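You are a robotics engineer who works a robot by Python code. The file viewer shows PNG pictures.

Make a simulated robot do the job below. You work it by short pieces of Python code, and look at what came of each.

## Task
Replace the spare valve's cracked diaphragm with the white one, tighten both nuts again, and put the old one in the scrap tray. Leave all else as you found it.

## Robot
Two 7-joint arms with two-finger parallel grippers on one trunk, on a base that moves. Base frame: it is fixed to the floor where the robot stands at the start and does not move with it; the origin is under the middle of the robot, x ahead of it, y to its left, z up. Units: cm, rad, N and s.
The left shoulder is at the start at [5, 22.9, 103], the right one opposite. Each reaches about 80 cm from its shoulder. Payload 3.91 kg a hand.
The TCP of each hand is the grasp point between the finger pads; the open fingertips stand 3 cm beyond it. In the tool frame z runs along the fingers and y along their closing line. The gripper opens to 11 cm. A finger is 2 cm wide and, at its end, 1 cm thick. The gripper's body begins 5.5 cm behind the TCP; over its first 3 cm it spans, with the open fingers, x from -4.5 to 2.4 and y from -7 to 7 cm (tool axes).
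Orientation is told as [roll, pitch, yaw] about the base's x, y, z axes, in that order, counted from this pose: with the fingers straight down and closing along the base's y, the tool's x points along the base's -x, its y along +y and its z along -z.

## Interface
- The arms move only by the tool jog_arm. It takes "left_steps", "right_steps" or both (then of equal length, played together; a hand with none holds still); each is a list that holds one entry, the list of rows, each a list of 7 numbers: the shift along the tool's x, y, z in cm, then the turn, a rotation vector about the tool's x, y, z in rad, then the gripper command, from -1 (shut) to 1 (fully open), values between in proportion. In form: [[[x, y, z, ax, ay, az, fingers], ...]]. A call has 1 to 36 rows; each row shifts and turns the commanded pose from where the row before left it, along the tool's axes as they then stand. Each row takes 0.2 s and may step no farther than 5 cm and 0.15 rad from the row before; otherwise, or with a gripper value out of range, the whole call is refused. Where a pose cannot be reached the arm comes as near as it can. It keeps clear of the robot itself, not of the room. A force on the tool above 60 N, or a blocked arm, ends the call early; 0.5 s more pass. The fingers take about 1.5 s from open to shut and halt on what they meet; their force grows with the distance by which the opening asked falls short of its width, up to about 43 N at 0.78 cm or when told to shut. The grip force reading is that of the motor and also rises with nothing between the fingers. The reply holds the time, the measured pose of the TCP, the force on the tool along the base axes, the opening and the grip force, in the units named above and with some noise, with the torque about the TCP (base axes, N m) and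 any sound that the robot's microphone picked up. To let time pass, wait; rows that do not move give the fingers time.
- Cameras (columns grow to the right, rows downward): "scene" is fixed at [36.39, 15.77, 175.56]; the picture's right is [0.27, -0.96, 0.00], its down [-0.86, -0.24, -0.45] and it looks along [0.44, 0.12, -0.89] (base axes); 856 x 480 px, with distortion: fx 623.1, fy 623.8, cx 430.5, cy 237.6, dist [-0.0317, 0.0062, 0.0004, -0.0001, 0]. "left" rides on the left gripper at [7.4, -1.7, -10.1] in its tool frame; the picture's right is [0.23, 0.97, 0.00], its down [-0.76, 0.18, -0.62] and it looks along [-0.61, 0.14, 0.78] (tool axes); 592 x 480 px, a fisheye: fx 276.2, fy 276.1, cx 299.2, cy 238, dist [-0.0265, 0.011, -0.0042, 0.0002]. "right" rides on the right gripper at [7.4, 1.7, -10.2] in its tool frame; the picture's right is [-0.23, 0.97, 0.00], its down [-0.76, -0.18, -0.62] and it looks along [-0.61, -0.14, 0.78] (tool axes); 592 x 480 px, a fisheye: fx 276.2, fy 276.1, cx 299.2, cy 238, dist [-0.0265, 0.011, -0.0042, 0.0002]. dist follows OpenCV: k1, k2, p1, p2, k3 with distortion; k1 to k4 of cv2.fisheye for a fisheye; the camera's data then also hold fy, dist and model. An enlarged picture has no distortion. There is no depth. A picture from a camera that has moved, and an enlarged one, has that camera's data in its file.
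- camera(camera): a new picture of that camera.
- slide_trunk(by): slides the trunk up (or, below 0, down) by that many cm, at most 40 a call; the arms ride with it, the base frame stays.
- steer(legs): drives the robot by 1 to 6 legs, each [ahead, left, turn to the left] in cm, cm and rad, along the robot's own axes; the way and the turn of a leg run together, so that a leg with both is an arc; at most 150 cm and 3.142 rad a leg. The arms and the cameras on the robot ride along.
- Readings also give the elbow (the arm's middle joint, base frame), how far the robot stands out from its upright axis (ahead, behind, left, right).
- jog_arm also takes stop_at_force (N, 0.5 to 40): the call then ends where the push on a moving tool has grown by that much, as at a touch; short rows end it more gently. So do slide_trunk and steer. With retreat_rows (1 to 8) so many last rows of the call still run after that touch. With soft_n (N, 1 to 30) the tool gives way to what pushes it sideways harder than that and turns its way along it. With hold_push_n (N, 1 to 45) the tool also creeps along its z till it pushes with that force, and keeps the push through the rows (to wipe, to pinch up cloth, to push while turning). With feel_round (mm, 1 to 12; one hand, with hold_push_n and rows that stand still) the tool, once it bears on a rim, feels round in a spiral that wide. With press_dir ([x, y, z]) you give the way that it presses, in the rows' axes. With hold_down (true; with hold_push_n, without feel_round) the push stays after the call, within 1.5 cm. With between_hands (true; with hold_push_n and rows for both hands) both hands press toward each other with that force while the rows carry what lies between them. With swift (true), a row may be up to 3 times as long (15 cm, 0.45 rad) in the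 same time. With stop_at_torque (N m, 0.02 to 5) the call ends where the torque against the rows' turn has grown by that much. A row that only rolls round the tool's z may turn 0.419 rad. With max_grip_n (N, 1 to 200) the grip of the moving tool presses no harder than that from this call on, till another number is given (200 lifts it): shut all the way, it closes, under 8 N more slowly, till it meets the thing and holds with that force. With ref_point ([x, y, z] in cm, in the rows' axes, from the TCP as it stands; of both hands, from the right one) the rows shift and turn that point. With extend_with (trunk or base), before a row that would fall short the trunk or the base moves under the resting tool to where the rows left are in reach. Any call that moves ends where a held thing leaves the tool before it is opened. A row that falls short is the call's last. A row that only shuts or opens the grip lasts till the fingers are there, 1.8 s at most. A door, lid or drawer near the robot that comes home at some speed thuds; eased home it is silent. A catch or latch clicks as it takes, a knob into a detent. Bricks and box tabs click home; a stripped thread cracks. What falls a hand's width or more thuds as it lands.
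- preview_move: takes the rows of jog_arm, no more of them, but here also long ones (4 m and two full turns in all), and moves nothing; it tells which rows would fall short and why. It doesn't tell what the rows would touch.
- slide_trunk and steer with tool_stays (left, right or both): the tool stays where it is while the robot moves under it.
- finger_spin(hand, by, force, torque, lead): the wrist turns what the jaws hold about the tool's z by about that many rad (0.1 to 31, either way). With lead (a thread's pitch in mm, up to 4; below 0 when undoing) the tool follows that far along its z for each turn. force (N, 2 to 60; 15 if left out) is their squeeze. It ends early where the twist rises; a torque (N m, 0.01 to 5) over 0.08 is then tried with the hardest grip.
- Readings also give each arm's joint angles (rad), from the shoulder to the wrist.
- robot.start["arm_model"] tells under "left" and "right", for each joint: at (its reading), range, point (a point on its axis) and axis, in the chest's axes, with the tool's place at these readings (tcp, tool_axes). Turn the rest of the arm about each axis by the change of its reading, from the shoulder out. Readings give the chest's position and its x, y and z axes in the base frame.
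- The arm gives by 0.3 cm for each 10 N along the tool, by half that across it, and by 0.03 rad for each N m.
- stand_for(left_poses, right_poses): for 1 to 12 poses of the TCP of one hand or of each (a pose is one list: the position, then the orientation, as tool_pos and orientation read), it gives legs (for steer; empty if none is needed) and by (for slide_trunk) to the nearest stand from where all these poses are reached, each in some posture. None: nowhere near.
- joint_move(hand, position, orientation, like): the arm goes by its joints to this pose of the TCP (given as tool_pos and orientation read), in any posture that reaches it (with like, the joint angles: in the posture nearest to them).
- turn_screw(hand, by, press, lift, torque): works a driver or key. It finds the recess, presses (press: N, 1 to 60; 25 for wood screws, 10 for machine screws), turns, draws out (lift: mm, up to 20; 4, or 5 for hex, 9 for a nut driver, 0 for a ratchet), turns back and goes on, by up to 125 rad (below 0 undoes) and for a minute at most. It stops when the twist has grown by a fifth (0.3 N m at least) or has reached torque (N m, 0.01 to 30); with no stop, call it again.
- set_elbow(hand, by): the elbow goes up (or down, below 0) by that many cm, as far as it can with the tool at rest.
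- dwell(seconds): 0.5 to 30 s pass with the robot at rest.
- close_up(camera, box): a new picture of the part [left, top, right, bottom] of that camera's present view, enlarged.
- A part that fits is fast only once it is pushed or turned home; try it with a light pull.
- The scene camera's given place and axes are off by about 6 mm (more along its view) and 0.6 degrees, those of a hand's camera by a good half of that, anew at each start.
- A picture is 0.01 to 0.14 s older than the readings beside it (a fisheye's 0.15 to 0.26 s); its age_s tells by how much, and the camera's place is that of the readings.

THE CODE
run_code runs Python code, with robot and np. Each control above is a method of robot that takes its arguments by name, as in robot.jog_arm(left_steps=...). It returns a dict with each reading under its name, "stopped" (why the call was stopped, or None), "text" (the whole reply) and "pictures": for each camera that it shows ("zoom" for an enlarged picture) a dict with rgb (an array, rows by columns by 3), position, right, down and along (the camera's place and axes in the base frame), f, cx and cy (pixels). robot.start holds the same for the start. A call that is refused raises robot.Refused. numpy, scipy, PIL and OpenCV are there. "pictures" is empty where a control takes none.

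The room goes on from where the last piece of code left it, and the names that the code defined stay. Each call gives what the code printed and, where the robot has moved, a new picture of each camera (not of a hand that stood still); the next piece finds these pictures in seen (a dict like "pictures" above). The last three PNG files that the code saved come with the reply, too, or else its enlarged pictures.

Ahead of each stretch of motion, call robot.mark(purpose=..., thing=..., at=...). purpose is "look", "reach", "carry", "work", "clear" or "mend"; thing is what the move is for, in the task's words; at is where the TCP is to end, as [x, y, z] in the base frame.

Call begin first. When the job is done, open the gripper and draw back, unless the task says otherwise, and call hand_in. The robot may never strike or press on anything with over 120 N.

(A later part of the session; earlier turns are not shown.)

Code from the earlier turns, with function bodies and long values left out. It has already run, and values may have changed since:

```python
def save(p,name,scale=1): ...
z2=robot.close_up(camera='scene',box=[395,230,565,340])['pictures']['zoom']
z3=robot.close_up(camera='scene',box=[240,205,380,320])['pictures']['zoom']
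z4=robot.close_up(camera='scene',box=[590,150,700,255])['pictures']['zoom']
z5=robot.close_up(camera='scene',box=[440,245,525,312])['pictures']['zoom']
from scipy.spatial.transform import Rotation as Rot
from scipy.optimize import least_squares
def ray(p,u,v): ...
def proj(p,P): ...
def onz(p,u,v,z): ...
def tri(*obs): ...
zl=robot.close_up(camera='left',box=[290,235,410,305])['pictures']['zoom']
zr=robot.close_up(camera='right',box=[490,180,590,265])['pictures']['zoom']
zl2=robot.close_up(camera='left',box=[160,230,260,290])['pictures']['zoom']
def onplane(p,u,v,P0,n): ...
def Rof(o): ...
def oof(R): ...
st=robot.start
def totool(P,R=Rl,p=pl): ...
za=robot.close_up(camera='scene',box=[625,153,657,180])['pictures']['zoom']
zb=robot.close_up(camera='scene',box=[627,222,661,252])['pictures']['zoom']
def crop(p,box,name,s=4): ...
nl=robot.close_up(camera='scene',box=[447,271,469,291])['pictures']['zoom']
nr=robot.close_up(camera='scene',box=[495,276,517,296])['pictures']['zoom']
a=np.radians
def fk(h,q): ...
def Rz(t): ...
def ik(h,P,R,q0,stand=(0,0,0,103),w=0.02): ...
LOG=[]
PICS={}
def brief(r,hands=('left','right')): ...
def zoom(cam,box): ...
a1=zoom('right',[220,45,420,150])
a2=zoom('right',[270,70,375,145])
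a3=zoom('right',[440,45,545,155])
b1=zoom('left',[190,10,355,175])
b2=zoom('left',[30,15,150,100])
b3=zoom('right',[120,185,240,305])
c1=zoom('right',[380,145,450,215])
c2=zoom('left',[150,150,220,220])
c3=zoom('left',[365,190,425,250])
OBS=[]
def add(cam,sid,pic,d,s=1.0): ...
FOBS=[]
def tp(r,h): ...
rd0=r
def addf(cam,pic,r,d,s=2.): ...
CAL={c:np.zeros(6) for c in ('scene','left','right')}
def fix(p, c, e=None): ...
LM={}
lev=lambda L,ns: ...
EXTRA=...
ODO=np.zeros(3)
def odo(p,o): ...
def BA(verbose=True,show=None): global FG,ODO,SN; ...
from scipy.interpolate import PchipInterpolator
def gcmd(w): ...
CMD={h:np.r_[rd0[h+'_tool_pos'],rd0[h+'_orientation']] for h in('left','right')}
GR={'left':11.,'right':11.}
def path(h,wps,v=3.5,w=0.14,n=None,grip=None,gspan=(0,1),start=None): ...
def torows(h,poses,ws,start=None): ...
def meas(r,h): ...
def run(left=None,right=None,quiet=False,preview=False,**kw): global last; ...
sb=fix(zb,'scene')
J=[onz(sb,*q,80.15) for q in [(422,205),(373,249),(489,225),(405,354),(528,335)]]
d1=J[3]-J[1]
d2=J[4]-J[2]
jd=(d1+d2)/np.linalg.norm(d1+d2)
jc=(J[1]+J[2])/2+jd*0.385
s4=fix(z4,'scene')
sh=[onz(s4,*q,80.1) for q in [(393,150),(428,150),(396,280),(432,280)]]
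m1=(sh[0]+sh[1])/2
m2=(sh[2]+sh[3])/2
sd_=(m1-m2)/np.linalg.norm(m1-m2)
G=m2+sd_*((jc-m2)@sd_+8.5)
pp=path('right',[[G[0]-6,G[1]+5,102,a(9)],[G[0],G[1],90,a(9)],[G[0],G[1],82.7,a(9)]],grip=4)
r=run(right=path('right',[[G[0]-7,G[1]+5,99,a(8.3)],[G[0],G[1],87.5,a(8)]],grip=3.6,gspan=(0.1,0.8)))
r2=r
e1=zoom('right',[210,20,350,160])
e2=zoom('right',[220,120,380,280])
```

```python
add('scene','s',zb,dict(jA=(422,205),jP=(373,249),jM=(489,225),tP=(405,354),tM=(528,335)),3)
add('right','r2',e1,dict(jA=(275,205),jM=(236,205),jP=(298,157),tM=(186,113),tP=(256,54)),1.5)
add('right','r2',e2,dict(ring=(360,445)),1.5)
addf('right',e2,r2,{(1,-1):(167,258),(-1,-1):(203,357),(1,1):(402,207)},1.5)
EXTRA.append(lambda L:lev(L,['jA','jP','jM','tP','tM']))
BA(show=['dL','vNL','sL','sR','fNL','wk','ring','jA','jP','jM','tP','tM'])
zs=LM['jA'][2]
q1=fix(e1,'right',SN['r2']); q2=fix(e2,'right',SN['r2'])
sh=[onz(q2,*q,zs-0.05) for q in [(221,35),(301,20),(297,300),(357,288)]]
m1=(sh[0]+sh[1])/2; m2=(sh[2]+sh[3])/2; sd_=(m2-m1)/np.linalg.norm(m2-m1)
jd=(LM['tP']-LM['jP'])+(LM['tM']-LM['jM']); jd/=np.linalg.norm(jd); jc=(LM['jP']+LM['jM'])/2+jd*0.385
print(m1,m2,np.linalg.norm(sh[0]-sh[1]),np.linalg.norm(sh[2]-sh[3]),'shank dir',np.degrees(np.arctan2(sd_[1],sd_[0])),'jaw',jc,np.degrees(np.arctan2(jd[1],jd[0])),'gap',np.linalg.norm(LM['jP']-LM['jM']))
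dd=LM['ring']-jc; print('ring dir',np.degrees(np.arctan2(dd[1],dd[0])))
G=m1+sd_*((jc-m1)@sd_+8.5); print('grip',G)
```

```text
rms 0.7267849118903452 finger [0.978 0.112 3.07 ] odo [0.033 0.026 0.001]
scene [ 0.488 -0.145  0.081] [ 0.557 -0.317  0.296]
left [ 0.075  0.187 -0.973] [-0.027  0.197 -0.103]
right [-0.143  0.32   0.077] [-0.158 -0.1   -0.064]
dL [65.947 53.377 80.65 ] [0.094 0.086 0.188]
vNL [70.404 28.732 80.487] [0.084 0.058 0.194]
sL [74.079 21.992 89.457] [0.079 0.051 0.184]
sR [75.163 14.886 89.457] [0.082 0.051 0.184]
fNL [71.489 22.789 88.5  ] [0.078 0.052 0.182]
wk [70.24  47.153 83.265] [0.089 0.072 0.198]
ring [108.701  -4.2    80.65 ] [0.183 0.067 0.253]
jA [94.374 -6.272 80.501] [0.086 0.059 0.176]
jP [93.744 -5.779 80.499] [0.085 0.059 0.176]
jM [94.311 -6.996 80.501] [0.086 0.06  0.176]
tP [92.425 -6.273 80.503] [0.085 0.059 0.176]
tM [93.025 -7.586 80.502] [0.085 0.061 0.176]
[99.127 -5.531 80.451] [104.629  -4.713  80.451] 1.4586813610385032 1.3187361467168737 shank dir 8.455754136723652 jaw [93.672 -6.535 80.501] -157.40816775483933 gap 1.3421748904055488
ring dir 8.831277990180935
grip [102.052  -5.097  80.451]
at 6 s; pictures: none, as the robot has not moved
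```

```python
def cat(*ps): return np.vstack([p[0] for p in ps]),np.concatenate([p[1] for p in ps])
def line(h,p0,p1,n,w=None,w0=None):
    p0=np.array(p0,float); p1=np.array(p1,float)
    if len(p0)==4: p0=np.r_[p0[:3],0,0,p0[3]]
    if len(p1)==4: p1=np.r_[p1[:3],0,0,p1[3]]
    t=np.arange(1,n+1)/n; w=GR[h] if w is None else w; w0=w if w0 is None else w0
    return p0+np.outer(t,p1-p0), w0+(w-w0)*t
YS=a(8.7); GS=np.array([102.05,-5.10])
p1=path('right',[[*GS,83.7,YS]],v=1.2,grip=2.8)
p2=line('right',p1[0][-1],[*GS,82.3,YS],14,w=2.8)
r=run(right=cat(p1,p2),stop_at_force=3); print(r['text'][:300])
```

```text
t=10.8 stopped=stopped in row 18 (right hand): the force on the tool changed by as much as was asked; the commanded pose now lies on the row's line, as far along as the tool got
 right pos [101.98, -5.03, 83.08] ori [0.   0.17 8.65] F [-0.1, -0.1, -0.6] T [-0.01, 0.02, -0.04] w 2.8 gf 0.1
   meas-cmd [0. 0. 0.] [0. 0. 0.]
t: 10.8
left_tool_pos: [75.41, 52.64, 101.43]
left_orientation: [-0.001, -0.001, 0.164]
left_force: [-0.9, 0.5, -0.3]
left_torque: [0.0, 0.0, -0.01]
left_grip_width: 11.01
left_grip_force: 0.1
left_joint angles: [1.778, 0.977, -1.306, 1.55, -1.452, 2.009, -2.525]
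left_elbow: [50.49, 62.93, 107.41]
r
at 11 s; pictures: scene, right
```

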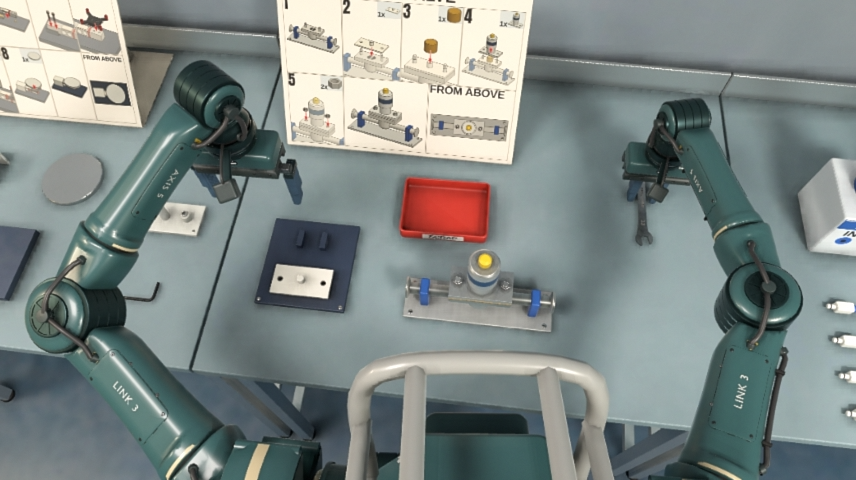

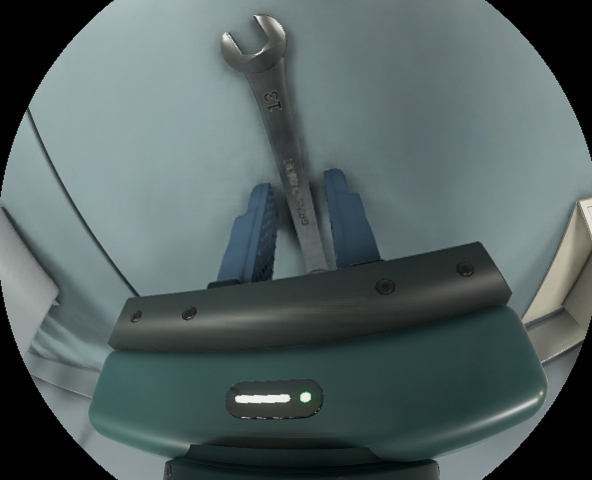

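```python
r3=r
g1=zoom('right',[195,5,325,135]); g2=zoom('right',[235,140,365,270])
CMD['right']=np.r_[GS,83.06,0,0,YS]
r=run(right=line('right',CMD['right'],CMD['right'],1,w=0))
r4=r
g3=zoom('right',[195,5,325,135])
```

```text
t=11.5 stopped=None
 right pos [101.9, -5.02, 82.93] ori [0.   0.17 8.65] F [-0.4, 0.0, 0.2] T [0.01, 0.0, 0.0] w 1.24 gf 42.9
   meas-cmd [-0.15  0.08 -0.13] [ 0.    0.17 -0.05]
at 12 s; pictures: scene, right, 052_zoom.png, 053_zoom.png, 055_zoom.png
```

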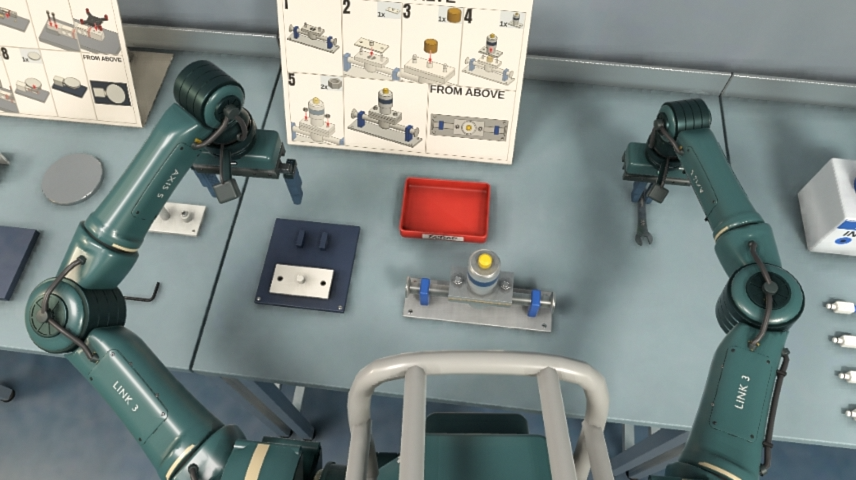

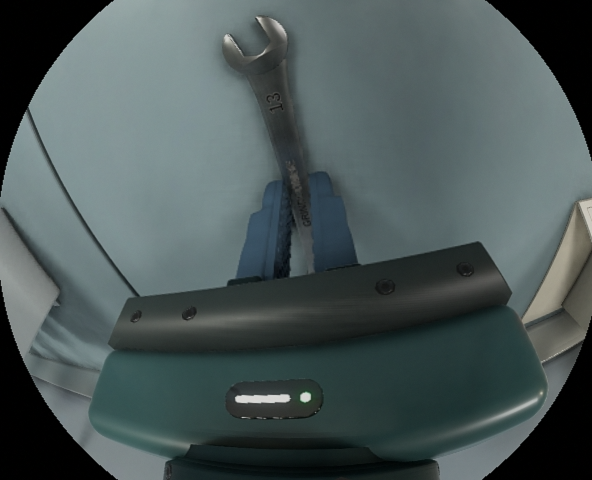

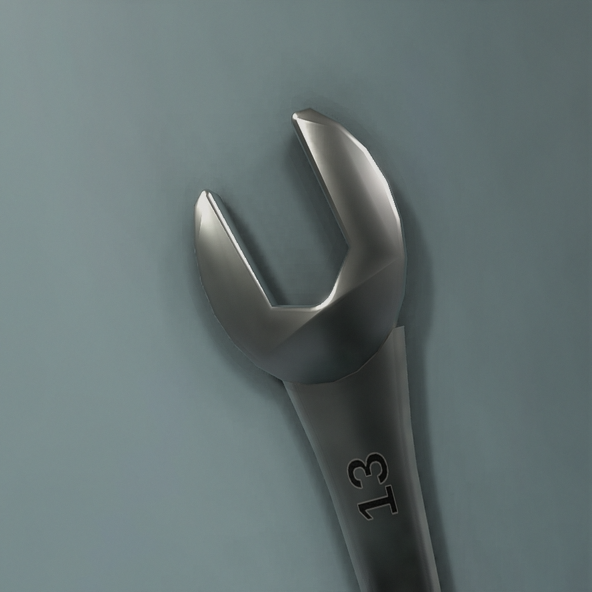

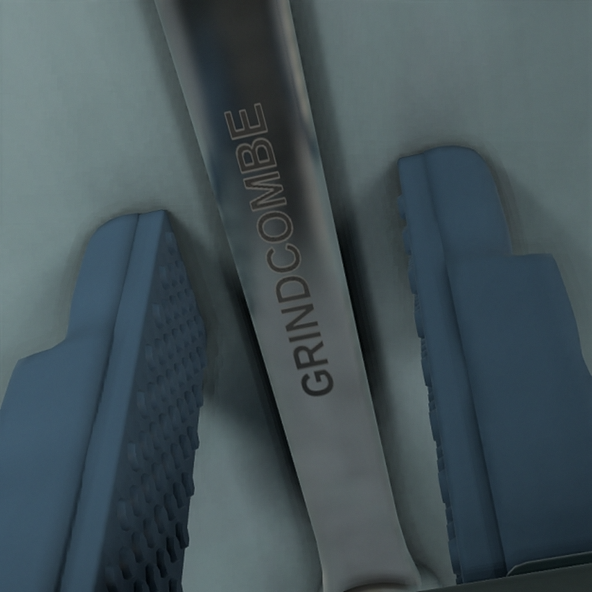

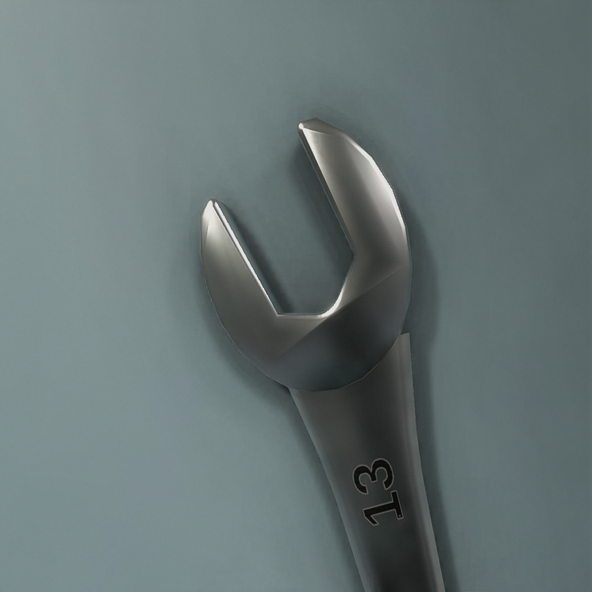

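```python
add('right','r3',g1,dict(jA=(323,305),jM=(272,307),jP=(351,247),tM=(204,191),tP=(294,116)),1.5)
addf('right',g2,r3,{(1,-1):(165,209),(1,1):(398,158)},1.5)
EXTRA.append(lambda L:[(L['jA'][2]-80.52)/0.07])
BA(show=['vNL','sL','sR','fNL','jA','jP','jM','tP','tM'])
def intool(pic,h,r,u,v,zt):
    p=fix(pic,h); R,t=tp(r,h); return R.T@(onplane(p,u,v,t+R@[0,0,zt],R[:,2])-t)
def jaw(pic,r,pts,zt=2.52):
    jM,jP,tM,tP=[intool(pic,'right',r,*q,zt) for q in pts]
    d=(tM-jM)+(tP-jP); d/=np.linalg.norm(d); c=(jM+jP)/2+d*0.385
    print('gap',np.linalg.norm(jM-jP).round(3),np.linalg.norm(tM-tP).round(3),'centre',c,'dir',np.degrees(np.arctan2(d[1],d[0])).round(2)); return c,d
jaw(g1,r3,[(272,307),(351,247),(204,191),(294,116)])
JC,JD=jaw(g3,r4,[(277,315),(355,254),(211,200),(299,125)])
def hexfit(pic,pts,z):
    P=np.array([onz(pic,*q,z) for q in pts])[:,:2]
    c0=P.mean(0)
    def f(x):
        an=np.arctan2(*(P-x[:2]).T[::-1]); k=np.round((an-x[2])/(np.pi/3))
        return (P-x[:2]-x[3]*np.c_[np.cos(x[2]+k*np.pi/3),np.sin(x[2]+k*np.pi/3)]).ravel()
    an=np.arctan2(*(P[0]-c0)[::-1])
    s=least_squares(f,[*c0,an,0.75]); x=s.x
    print('nut',x[:2],'corner dir',(np.degrees(x[2])%60).round(1),'R',x[3].round(3),'rms',np.sqrt(np.mean(s.fun**2)).round(3)); return x
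zn=LM['fNL'][2]+0.65
hexfit(fix(nl,'scene'),[(419,286),(485,260),(494,187),(432,150),(362,177),(355,249)],zn)
hexfit(fix(nr,'scene'),[(415,286),(484,259),(488,185),(423,149),(354,175),(349,249)],zn)
hexfit(fix(a2,'right',SN['r1']),[(453,217),(486,235),(488,275),(456,298),(423,280),(420,241)],zn)
hexfit(fix(a2,'right',SN['r1']),[(108,305),(141,318),(147,356),(119,379),(85,366),(81,329)],zn)
```

```text
rms 1.1706972832831897 finger [0.963 0.072 3.026] odo [0.033 0.064 0.   ]
scene [0.282 0.002 0.13 ] [ 0.669 -0.208  0.28 ]
left [ 0.093  0.189 -0.897] [-0.06   0.139 -0.116]
right [-0.078  0.278  0.042] [-0.301 -0.168 -0.076]
vNL [70.462 28.758 80.485] [0.07  0.056 0.14 ]
sL [74.117 22.032 89.451] [0.062 0.048 0.127]
sR [75.2   14.925 89.452] [0.066 0.047 0.128]
fNL [71.529 22.829 88.494] [0.061 0.05  0.124]
jA [94.44  -6.26  80.503] [0.07  0.044 0.065]
jP [93.833 -5.759 80.5  ] [0.07  0.044 0.066]
jM [94.391 -6.993 80.502] [0.07  0.045 0.066]
tP [92.527 -6.266 80.502] [0.071 0.044 0.066]
tM [93.116 -7.601 80.503] [0.071 0.047 0.066]
gap 1.358 1.465 centre [ 8.222 -0.285  2.52 ] dir -15.43
gap 1.375 1.466 centre [ 8.307 -0.283  2.52 ] dir -15.16
nut [74.136 22.03 ] corner dir 9.5 R 0.74 rms 0.015
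nut [75.224 14.911] corner dir 9.8 R 0.748 rms 0.016
nut [74.106 22.026] corner dir 3.7 R 0.751 rms 0.033
nut [75.216 14.921] corner dir 4.5 R 0.744 rms 0.016
at 12 s; pictures: none, as the robot has not moved
```

```python
for pic,rr_,h in [(zr,st,'right'),(a1,rd0,'right'),(e1,r2,'right'),(g1,r3,'right'),(g3,r4,'right'),(zl,st,'left'),(b1,rd0,'left')]:
    R,t=tp(rr_,h); print(h,R.T@(pic['position']-t),R.T@pic['along'],R.T@pic['right'],pic['position'])
x=robot.camera(camera='right'); print(x['taken'],x['text'],x['pictures']['right']['position'])
print(seen['right']['position'],r4['pictures'].keys(),r4['pictures']['right']['position'])
```

```text
right [  7.491   1.583 -10.143] [-0.606 -0.142  0.783] [-0.226  0.974  0.001] [ 34.09  -1.12 119.48]
right [  7.625   1.945 -10.268] [-0.607 -0.142  0.782] [-0.227  0.974 -0.   ] [ 68.52  16.57 119.45]
right [  7.564   1.81  -10.279] [-0.606 -0.143  0.783] [-0.228  0.974  0.001] [94.42 -4.37 97.85]
right [  7.299   1.753 -10.118] [-0.607 -0.142  0.782] [-0.228  0.974  0.   ] [94.53 -4.39 93.22]
right [  7.475   1.73  -10.268] [-0.607 -0.141  0.782] [-0.227  0.974 -0.001] [94.28 -4.43 93.22]
left [  7.352  -1.793 -10.018] [-0.607  0.142  0.782] [0.229 0.974 0.001] [ 39.4   31.74 111.48]
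left [  7.328  -1.725 -10.006] [-0.607  0.141  0.782] [0.227 0.974 0.   ] [ 68.43  49.72 111.42]
 taken [94.28 -4.43 93.22]
Traceback (most recent call last):
  File "code23", line 5, in <module>
    print(seen['right']['position'],r4['pictures'].keys(),r4['pictures']['right']['position'])
                                                          ~~~~~~~~~~~~~~^^^^^^^^^
KeyError: 'right'
at 12 s; pictures: none, as the robot has not moved
```

```python
def orth(rt,al):
    al=np.array(al,float); al/=np.linalg.norm(al); rt=np.array(rt,float); rt-=al*(rt@al); rt/=np.linalg.norm(rt); return np.array([rt,np.cross(al,rt),al]).T
MNT={'right':(np.array([7.4,1.7,-10.2]),orth([-0.227,0.974,0],[-0.607,-0.1418,0.782])),'left':(np.array([7.4,-1.7,-10.1]),orth([0.227,0.974,0],[-0.607,0.1418,0.782]))}
def mk(pic,h,R,t):
    q=dict(pic); B=R@MNT[h][1]; q.update(position=t+R@MNT[h][0],right=B[:,0],down=B[:,1],along=B[:,2]); return q
def inhand(pic,h): return fix(mk(pic,h,np.eye(3),np.zeros(3)),h)
def best(pic,h,r,cmd=None):
    R,t=tp(r,h); B=orth(pic['right'],pic['along']); R2=B@MNT[h][1].T
    R=R@Rot.from_rotvec(0.5*Rot.from_matrix(R.T@R2).as_rotvec()).as_matrix()
    ts=[t,pic['position']-R@MNT[h][0]]+([] if cmd is None else [cmd[:3]])
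    return mk(pic,h,R,np.mean(ts,0))
RD={'l0':st,'r0':st,'l1':rd0,'r1':rd0,'r2':r2,'r3':r3}
cache={}
for i,o in enumerate(OBS):
    if o[0]!='scene':
        if id(o[2]) not in cache: cache[id(o[2])]=best(o[2],o[0],RD[o[1]])
        OBS[i]=(o[0],o[1],cache[id(o[2])])+o[3:]
FOBS=[(o[0],mk(o[1],o[0],np.eye(3),np.zeros(3)),np.eye(3),np.zeros(3))+o[4:] for o in FOBS]
def addf(cam,pic,r,d,s=2.):
    p=mk(pic,cam,np.eye(3),np.zeros(3))
    for (sx,sy),(u,v) in d.items(): FOBS.append((cam,p,np.eye(3),np.zeros(3),sx,sy,r[cam+'_grip_width'],u,v,s))
BA(show=['dL','vNL','sL','sR','fNL','wk','jA','jP','jM','tP','tM'])
def jaw(pic,pts,zt=2.52):
    p=inhand(pic,'right'); jM,jP,tM,tP=[onz(p,*q,zt) for q in pts]
    d=(tM-jM)+(tP-jP); d/=np.linalg.norm(d); c=(jM+jP)/2+d*0.385
    print('gap',np.linalg.norm(jM-jP).round(3),np.linalg.norm(tM-tP).round(3),'centre',c,'dir',np.degrees(np.arctan2(d[1],d[0])).round(2)); return c,d
jaw(g1,[(272,307),(351,247),(204,191),(294,116)])
JC,JD=jaw(g3,[(277,315),(355,254),(211,200),(299,125)])
```

```text
rms 0.4702872087997984 finger [0.978 0.079 3.052] odo [0.09  0.015 0.001]
scene [ 0.306 -0.062  0.275] [ 0.602 -0.234  0.314]
left [ 0.028  0.18  -0.799] [ 0.024  0.197 -0.101]
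right [ 0.018  0.167 -0.064] [-0.204 -0.191 -0.069]
dL [65.975 53.343 80.679] [0.075 0.081 0.129]
vNL [70.408 28.773 80.502] [0.063 0.054 0.137]
sL [74.071 22.05  89.438] [0.055 0.046 0.125]
sR [75.15  14.95  89.438] [0.058 0.045 0.125]
fNL [71.484 22.848 88.486] [0.053 0.048 0.122]
wk [70.251 47.141 83.288] [0.068 0.067 0.145]
jA [94.314 -6.189 80.518] [0.05  0.044 0.063]
jP [93.706 -5.688 80.515] [0.05  0.043 0.064]
jM [94.265 -6.922 80.517] [0.05  0.045 0.064]
tP [92.399 -6.196 80.518] [0.051 0.044 0.064]
tM [92.989 -7.53  80.518] [0.051 0.047 0.064]
gap 1.369 1.476 centre [ 8.473 -0.226  2.52 ] dir -15.47
gap 1.369 1.46 centre [ 8.382 -0.189  2.52 ] dir -15.13
at 12 s; pictures: none, as the robot has not moved
```

```python
JA=np.degrees(np.arctan2(JD[1],JD[0]))
def sp_pose(nut,jdir,back,z,side=0.):
    yaw=a(jdir-180+JA); d=np.array([np.cos(a(jdir)),np.sin(a(jdir))]); n_=np.array([-d[1],d[0]])
    c=np.array(nut[:2])-back*d+side*n_; t=c-(Rof([0,0,yaw])@JC)[:2]
    return np.r_[t,z,0,0,yaw]
NR=LM['sR'][:2].copy(); NL=LM['sL'][:2].copy()
SP_HOME=np.r_[101.95,-5.03,83.03,0,0,a(8.65)]
CMD['right']=SP_HOME.copy()
T=sp_pose(NR,129.0,2.8,92.3); print(T,np.degrees(T[5]))
Tb=sp_pose(NR,135,7,93.5)
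robot.mark(purpose='carry',thing='spanner to the right nut',at=T[:3].round(1).tolist())
pp=path('right',[[101.5,-5.03,87.5,a(7)],[92,-3,93.5,a(-30)],Tb,T]); run(right=pp,preview=True)
r=run(right=pp); r5=r
h1=zoom('right',[185,0,335,130]); h2=zoom('right',[100,0,440,140])
```

```text
[80.477  5.186 92.3    0.     0.    -1.154] -66.13198987786532
every row is in reach
t=14.9 stopped=None
 right pos [80.54, 5.05, 92.34] ori [  0.11   0.11 -65.95] F [-1.4, 0.3, -0.9] T [-0.04, -0.02, -0.05] w 1.24 gf 42.7
   meas-cmd [ 0.06 -0.14  0.04] [0.11 0.11 0.18]
at 15 s; pictures: scene, right, 060_zoom.png, 061_zoom.png
```

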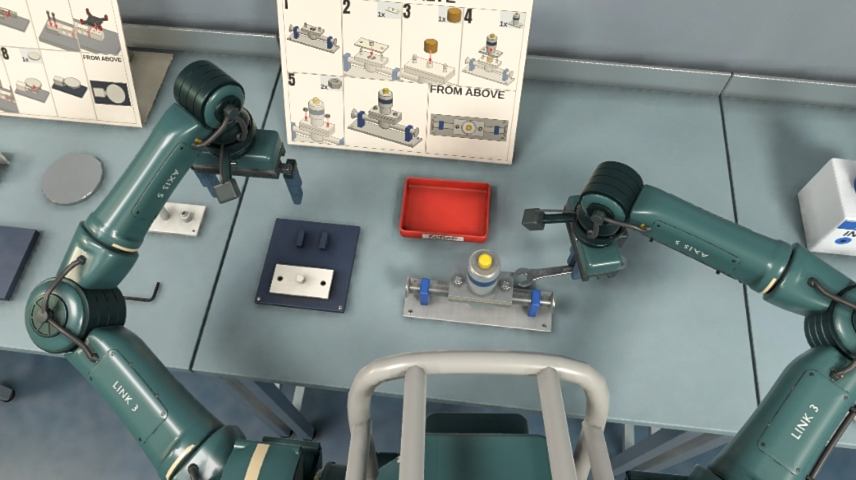

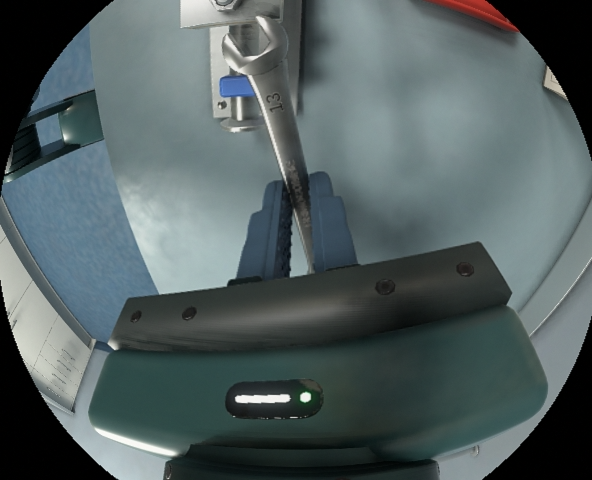

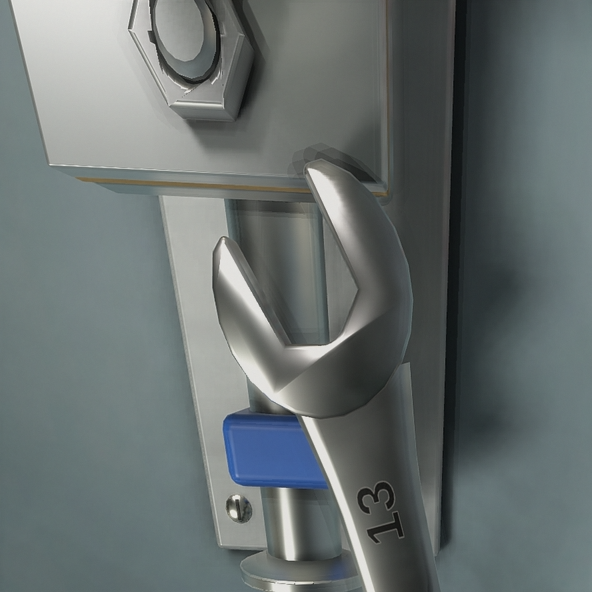

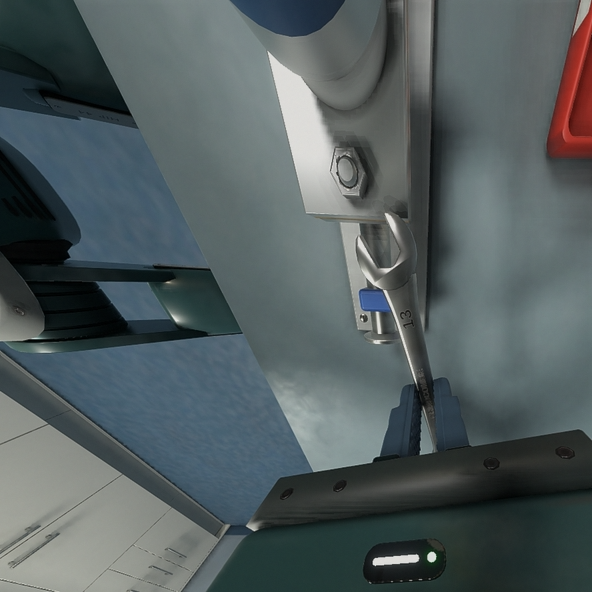

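```python
h3=zoom('right',[180,0,310,30]); h4=zoom('scene',[490,258,550,300])
```

```text
at 15 s; pictures: 063_zoom.png, 064_zoom.png
```

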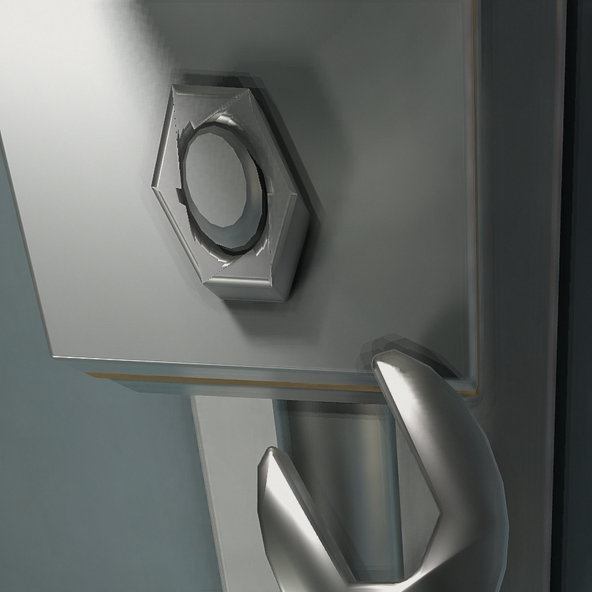

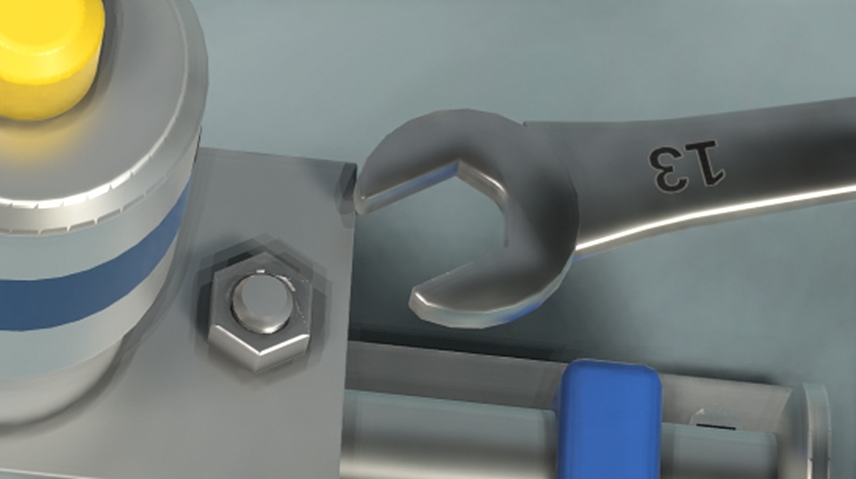

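```python
def bestc(pic,h,r,cmd=None): return best(pic,h,r,cmd)
H3=best(h3,'right',r5,CMD['right']); H1=best(h1,'right',r5,CMD['right'])
add('right','r5',H3,dict(fNR=(52,356),fFR=(478,381),sR=(215,175)),2)
add('right','r5',H1,dict(vNR=(238,509),k5jM=(288,346),k5jP=(358,289),k5tM=(223,237),k5tP=(308,165)),1.5)
add('scene','s',h4,dict(k5jP=(459,160),k5jM=(507,248),k5tP=(358,200),k5tM=(413,291),fFR=(356,163),sR=(260,297)),3)
BA(show=['vNR','sL','sR','fNR','fFR','k5jM','k5jP','k5tM','k5tP'])
print(SN['r5'])
JC,JD=jaw(h1,[(288,346),(358,289),(223,237),(308,165)])
zn=LM['fNL'][2]+0.65
x=hexfit(fix(H3,'right',SN['r5']),[(173,85),(248,88),(297,194),(271,280),(204,281),(152,187)],zn)
d=LM['k5tM']-LM['k5jM']+LM['k5tP']-LM['k5jP']; d[2]=0; d/=np.linalg.norm(d); c=(LM['k5jM']+LM['k5jP'])/2+0.385*d
print('jaw',c,np.degrees(np.arctan2(d[1],d[0])),'to nut: along',(x[:2]-c[:2])@d[:2],'side',(x[:2]-c[:2])@[-d[1],d[0]])
```

```text
rms 0.4977796365994677 finger [0.98  0.08  3.067] odo [ 0.106  0.074 -0.   ]
scene [ 0.329 -0.085  0.37 ] [ 0.606 -0.231  0.335]
left [ 0.08   0.158 -0.811] [-0.039  0.031 -0.164]
right [ 0.012  0.134 -0.055] [-0.286 -0.177 -0.039]
vNR [73.633  7.441 80.624] [0.049 0.048 0.112]
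sL [74.055 22.028 89.569] [0.043 0.042 0.099]
sR [75.119 14.963 89.571] [0.041 0.037 0.099]
fNR [72.891 13.421 88.608] [0.042 0.038 0.099]
fFR [77.791 14.142 88.602] [0.043 0.036 0.099]
k5jM [76.61  11.978 89.589] [0.044 0.039 0.126]
k5jP [77.63  12.847 89.713] [0.043 0.038 0.134]
k5tM [75.653 13.047 89.659] [0.044 0.038 0.118]
k5tP [76.795 14.009 89.543] [0.043 0.039 0.124]
[ 0.     0.025 -0.062  0.    -0.     0.   ]
gap 1.317 1.489 centre [ 8.372 -0.174  2.52 ] dir -14.8
nut [75.12  14.955] corner dir 9.3 R 0.738 rms 0.009
jaw [76.879 12.712 89.651] 128.76622713697625 to nut: along 2.8505149766369797 side -0.032645128261360484
at 15 s; pictures: none, as the robot has not moved
```

```python
def rel_sp(along,side,dz,dyaw,base=None):
    p=np.array(CMD['right'] if base is None else base); R=Rof(p[3:]); c=p[:3]+R@JC; d=R@JD; d[2]=0; d/=np.linalg.norm(d); n_=np.array([-d[1],d[0],0])
    c=c+along*d+side*n_+[0,0,dz]; o=p[3:]+[0,0,dyaw]; return np.r_[c-Rof(o)@JC,o]
robot.mark(purpose='work',thing='spanner onto the right nut',at=rel_sp(2.83,-0.03,-0.5,a(0.5))[:3].round(1).tolist())
A_=rel_sp(0.8,-0.03,-0.5,a(0.5)); B_=rel_sp(2.83,-0.03,-0.5,a(0.5))
r=run(right=cat(line('right',CMD['right'],A_,3),line('right',A_,B_,9)),stop_at_force=4); r6=r
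i1=zoom('right',[190,0,320,70]); i2=zoom('scene',[480,258,540,300])
```

```text
t=17.5 stopped=None
 right pos [78.89, 7.3, 91.74] ori [  0.06  -0.06 -65.66] F [0.8, -2.9, -0.1] T [-0.1, -0.03, -0.03] w 1.24 gf 42.9
   meas-cmd [ 0.09 -0.15 -0.06] [ 0.06 -0.06 -0.03]
at 18 s; pictures: scene, right, 066_zoom.png, 067_zoom.png
```

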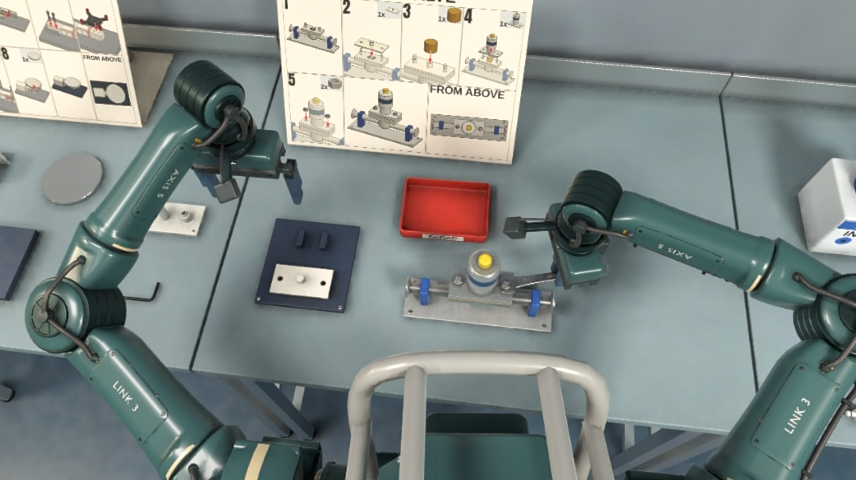

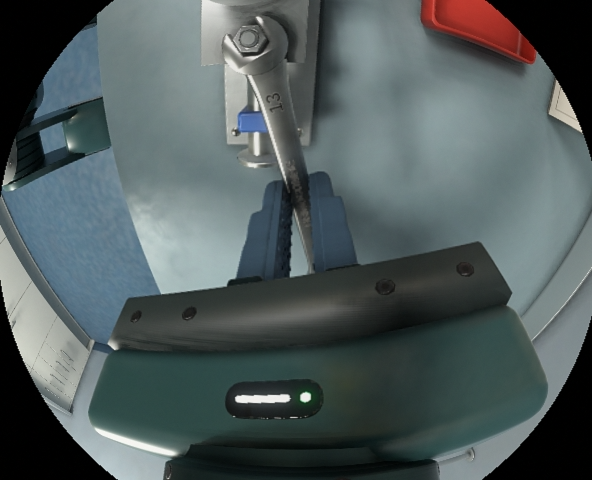

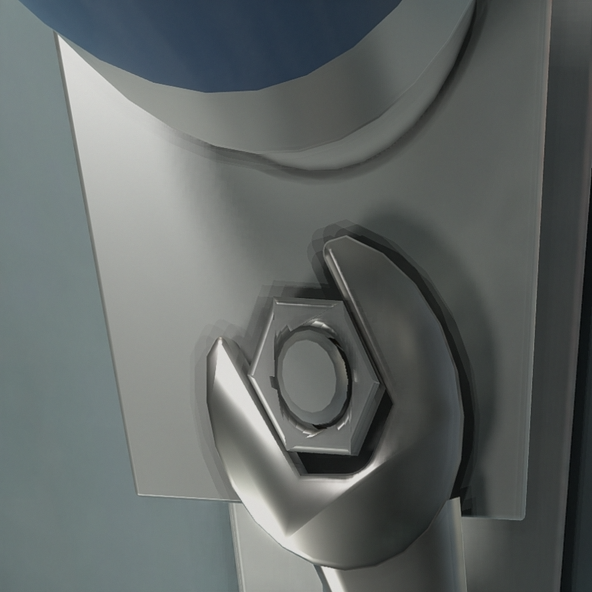

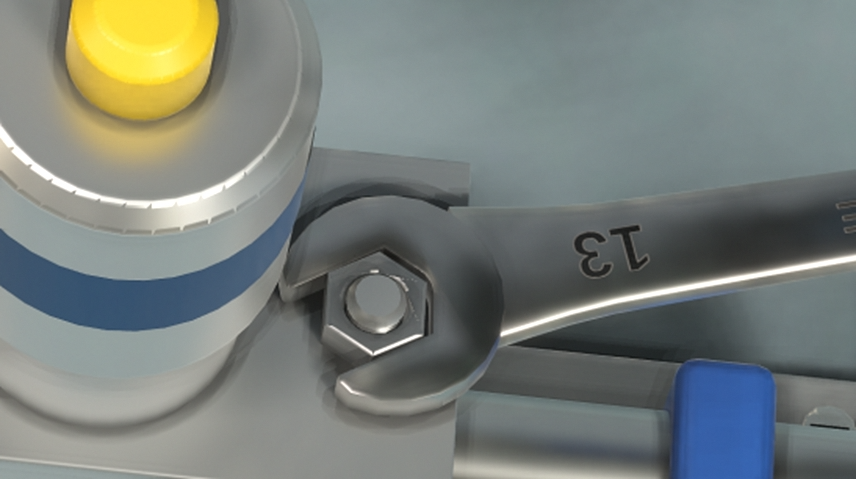

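```python
def arc(h,c,ang,n,dz=0,w=None,start=None):
    p=np.array(CMD[h] if start is None else start); out=[]
    for t in np.arange(1,n+1)/n:
        q=p.copy(); q[:2]=c[:2]+(Rz(ang*t)[:2,:2]@(p[:2]-c[:2])); q[2]+=dz*t; q[5]+=ang*t; out.append(q)
    return np.array(out),np.full(n,GR[h] if w is None else w)
def nut_torque(r,h,c):
    F=np.array(r[h+'_force']); d=(np.array(r[h+'_tool_pos'])[:2]-c[:2])/100
    return r[h+'_torque'][2]+d[0]*F[1]-d[1]*F[0]
def jawc(p=None):
    p=CMD['right'] if p is None else p; return (p[:3]+Rof(p[3:])@JC)
cR=jawc()[:2]-0.03*(Rof(CMD['right'][3:])@JD)[:2]
robot.mark(purpose='work',thing='loosen the right nut',at=arc('right',cR,a(45),1)[0][0][:3].round(1).tolist())
tot=0
for k in range(4):
    r=run(right=arc('right',cR,a(5),2),quiet=True,stop_at_force=25); tot+=5
    e=meas(r,'right')-CMD['right']
    print(tot,r['stopped'],'F',r['right_force'],'T',r['right_torque'],'nut torque %.2f'%nut_torque(r,'right',cR),'w',r['right_grip_width'],e[:3].round(2),np.degrees(e[5]).round(1))
    if r['stopped'] or abs(nut_torque(r,'right',cR))>2.5: break
i1=zoom('right',[190,0,320,70]); i2=zoom('scene',[480,258,540,300])
```

```text
5 None F [2.4, -2.6, -1.4] T [-0.08, -0.04, -0.04] nut torque 0.03 w 1.24 [ 0.01 -0.13 -0.05] -0.2
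10 None F [1.9, -5.7, 0.3] T [-0.07, 0.03, 0.08] nut torque -0.07 w 1.24 [ 0.04 -0.2  -0.13] -0.1
15 None F [2.7, -3.0, -0.3] T [-0.02, -0.01, 0.0] nut torque 0.01 w 1.24 [-0.07 -0.11  0.  ] -0.2
20 None F [2.8, -3.1, 0.5] T [0.02, -0.01, -0.06] nut torque -0.08 w 1.24 [ 0.08 -0.16 -0.01] -0.3
at 21 s; pictures: scene, right, 073_zoom.png, 074_zoom.png
```

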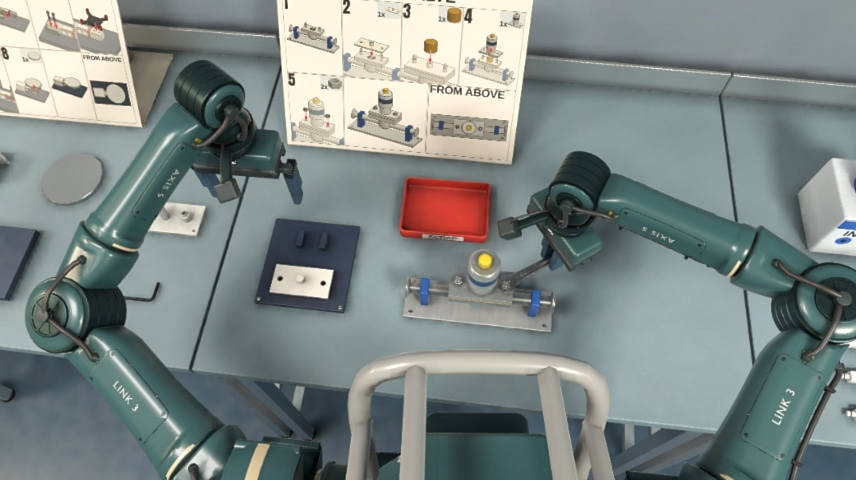

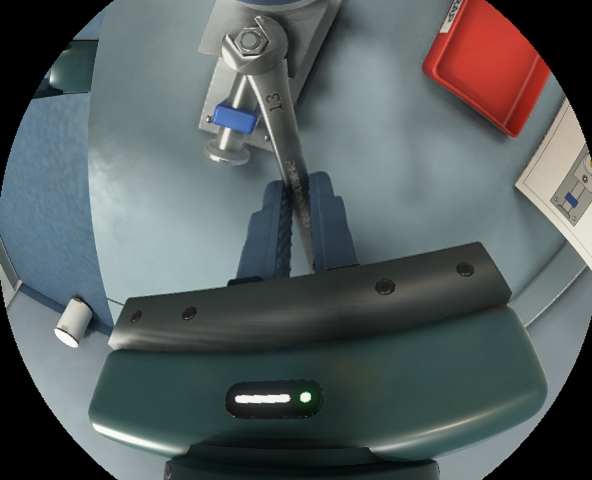

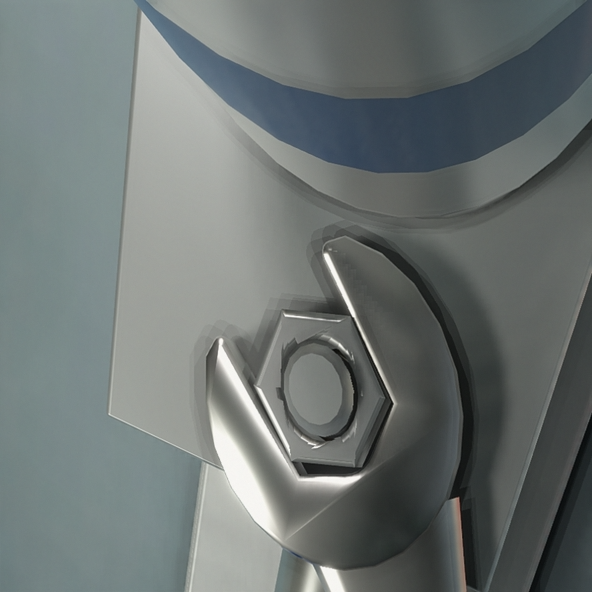

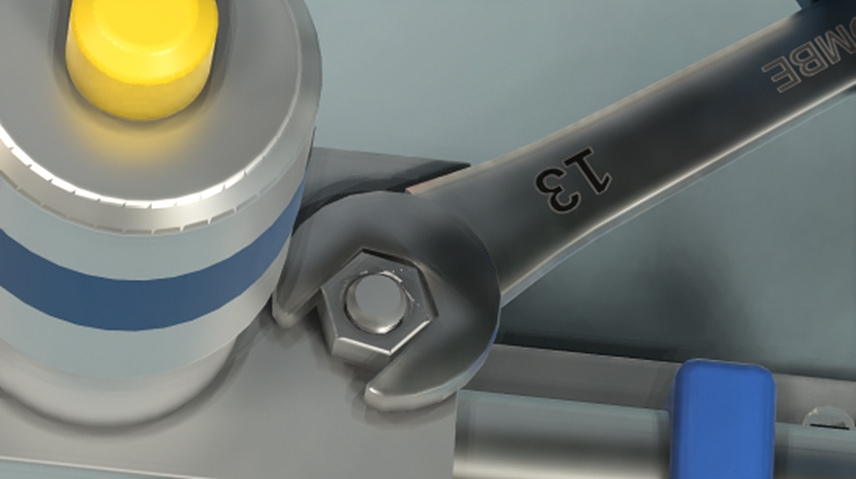

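```python
print('cR',cR,'NR',LM['sR'])
off=cR-LM['sR'][:2]
NL=LM['sL'][:2]+0.5*off
ZS=91.8
T=sp_pose(NL,189.3,2.4,ZS+0.1)
w1=rel_sp(-2.2,0,0.1,0); w2=sp_pose([79.4,15.2],160,0,92.8); w3=sp_pose([79.4,20.6],180,0,92.8)
robot.mark(purpose='carry',thing='spanner to the left nut',at=T[:3].round(1).tolist())
pp=path('right',[w1,w2,w3,T],v=1.8); run(right=pp,preview=True)
for p in pp[0]: print(jawc(p).round(1),np.linalg.norm(jawc(p)[:2]-(LM['sL']+LM['sR'])[:2]/2).round(2),end=' | ')
r=run(right=pp); r7=r
j1=zoom('right',[180,0,310,50]); j2=zoom('scene',[430,255,490,297])
```

```text
cR [75.204 14.977] NR [75.119 14.963 89.571]
every row is in reach
[75.7 14.5 89.3] 4.12 | [76.9 13.9 89.4] 5.15 | [78.2 14.1 89.7] 5.7 | [79.1 14.7 90.1] 5.9 | [79.4 15.5 90.3] 5.69 | [79.5 16.6 90.3] 5.27 | [79.5 17.8 90.3] 5.0 | [79.5 19.  90.3] 4.96 | [79.5 20.1 90.3] 5.14 | [79.  21.1 90.2] 5.19 | [77.8 21.9 89.8] 4.68 | [76.9 22.2 89.5] 4.42 | [76.5 22.4 89.4] 4.35 | t=23.9 stopped=None
 right pos [84.55, 21.71, 91.82] ori [ 0.06 -0.17 -5.84] F [-0.4, -0.1, -0.6] T [0.02, 0.0, 0.0] w 1.24 gf 43.5
   meas-cmd [-0.26 -0.04 -0.08] [ 0.06 -0.17 -0.01]
at 24 s; pictures: scene, right, 078_zoom.png, 079_zoom.png
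```

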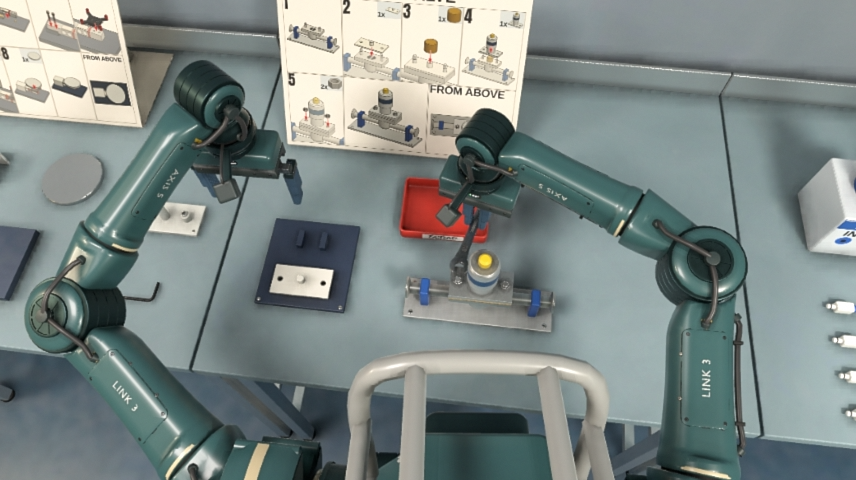

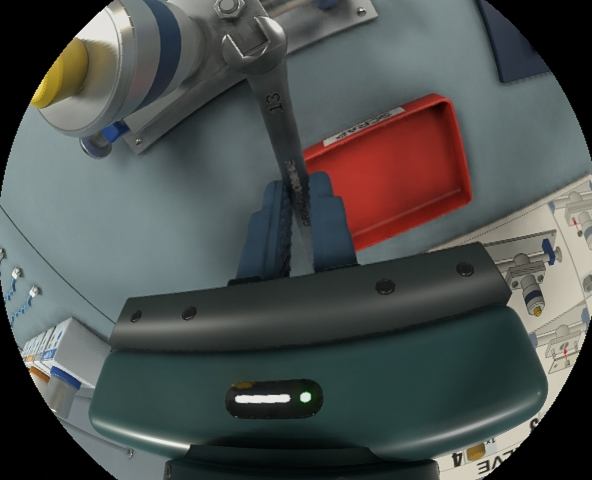

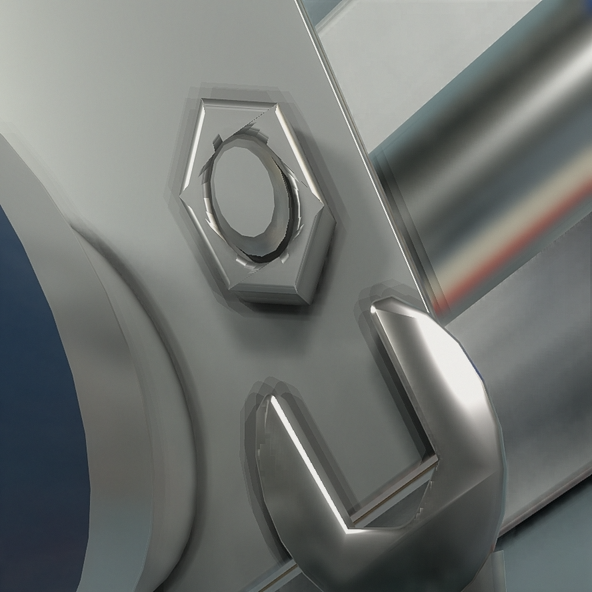

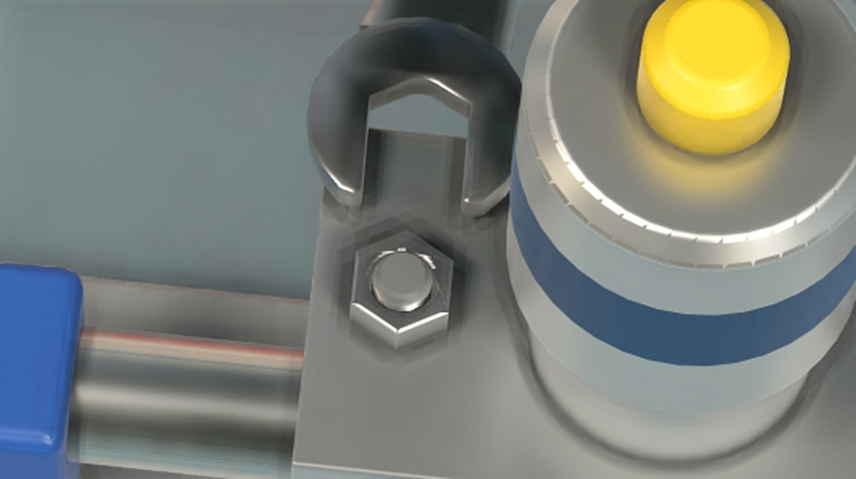

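```python
J1=best(j1,'right',r7)
add('right','r7',J1,dict(sL=(243,188)),2)
BA(show=['sL','sR','fNL'])
JC,JD=jaw(j1,[(348,530),(437,459),(273,396),(374,307)])
x=hexfit(inhand(j1,'right'),[(202,98),(276,103),(322,206),(295,289),(229,287),(181,196)],2.6)
al=(x[:2]-JC[:2])@JD[:2]; sd=-(x[:2]-JC[:2])@[-JD[1],JD[0]]
JA=np.degrees(np.arctan2(JD[1],JD[0])); da=((np.degrees(x[2])-JA+30)%60-30)
print('along',al,'side',sd,'dyaw',-da, 'pic pose',J1['position']-Rof(r7['right_orientation'])@MNT['right'][0],SN['r7'],CMD['right'])
```

```text
rms 0.49960026539299557 finger [0.979 0.079 3.057] odo [ 0.106  0.074 -0.   ]
scene [ 0.292 -0.069  0.348] [ 0.608 -0.218  0.322]
left [ 0.077  0.172 -0.818] [-0.009  0.042 -0.154]
right [ 0.01   0.142 -0.054] [-0.274 -0.166 -0.049]
sL [74.029 22.04  89.586] [0.039 0.035 0.094]
sR [75.1   14.971 89.587] [0.039 0.034 0.094]
fNL [71.457 22.831 88.618] [0.042 0.039 0.095]
gap 1.329 1.432 centre [ 8.373 -0.217  2.52 ] dir -13.99
nut [10.561 -0.74 ] corner dir 45.6 R 0.727 rms 0.007
along 2.2493092578815226 side -0.02119379992739297 dyaw 0.4483939257316152 pic pose [84.521 21.702 91.837] [ 0.052 -0.027 -0.008 -0.    -0.     0.   ] [84.813 21.746 91.9    0.     0.    -0.102]
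at 24 s; pictures: none, as the robot has not moved
```

```python
B_=rel_sp(2.18,-0.02,-0.05,a(0.2))
robot.mark(purpose='work',thing='loosen the left nut',at=B_[:3].round(1).tolist())
r=run(right=line('right',CMD['right'],B_,9),stop_at_force=4); r8=r
k1=zoom('right',[190,0,320,70])
if not r['stopped']:
    cL=jawc()[:2]+0.03*(Rof(CMD['right'][3:])@JD)[:2]
    tot=0
    for st_ in (2.5,1.5,1.5,2.5,4):
        r=run(right=arc('right',cL,a(st_),1),quiet=True,stop_at_force=25); tot+=st_
        e=meas(r,'right')-CMD['right']
        print(tot,r['stopped'],'F',r['right_force'],'T',r['right_torque'],'nut torque %.2f'%nut_torque(r,'right',cL),'w',r['right_grip_width'],e[:3].round(2),np.degrees(e[5]).round(1))
        if r['stopped']: break
    k2=zoom('right',[190,0,320,70]); k3=zoom('scene',[430,255,490,297])
```

```text
t=26.1 stopped=None
 right pos [82.51, 21.51, 91.73] ori [-0.23  0.06 -5.5 ] F [2.2, -1.9, -1.2] T [-0.04, -0.04, 0.12] w 1.24 gf 43.3
   meas-cmd [-0.14  0.02 -0.12] [-0.23  0.06  0.13]
2.5 None F [0.0, -1.3, -0.5] T [-0.05, 0.06, 0.09] nut torque -0.02 w 1.24 [-0.12  0.03 -0.07] 0.1
4.0 None F [1.6, -2.5, -0.6] T [0.02, 0.03, 0.13] nut torque -0.07 w 1.24 [-0.2  -0.01 -0.05] -0.1
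5.5 None F [1.2, -2.7, -0.3] T [0.0, 0.02, 0.19] nut torque -0.04 w 1.24 [-0.05 -0.09 -0.06] 0.0
8.0 None F [0.3, -1.1, 0.2] T [-0.05, 0.06, 0.05] nut torque -0.04 w 1.24 [-0.07 -0.09 -0.13] 0.2
12.0 None F [0.6, -0.3, -0.5] T [0.0, 0.03, 0.02] nut torque -0.01 w 1.24 [-0.15 -0.01 -0.04] -0.1
at 30 s; pictures: scene, right, 082_zoom.png, 088_zoom.png, 089_zoom.png
```

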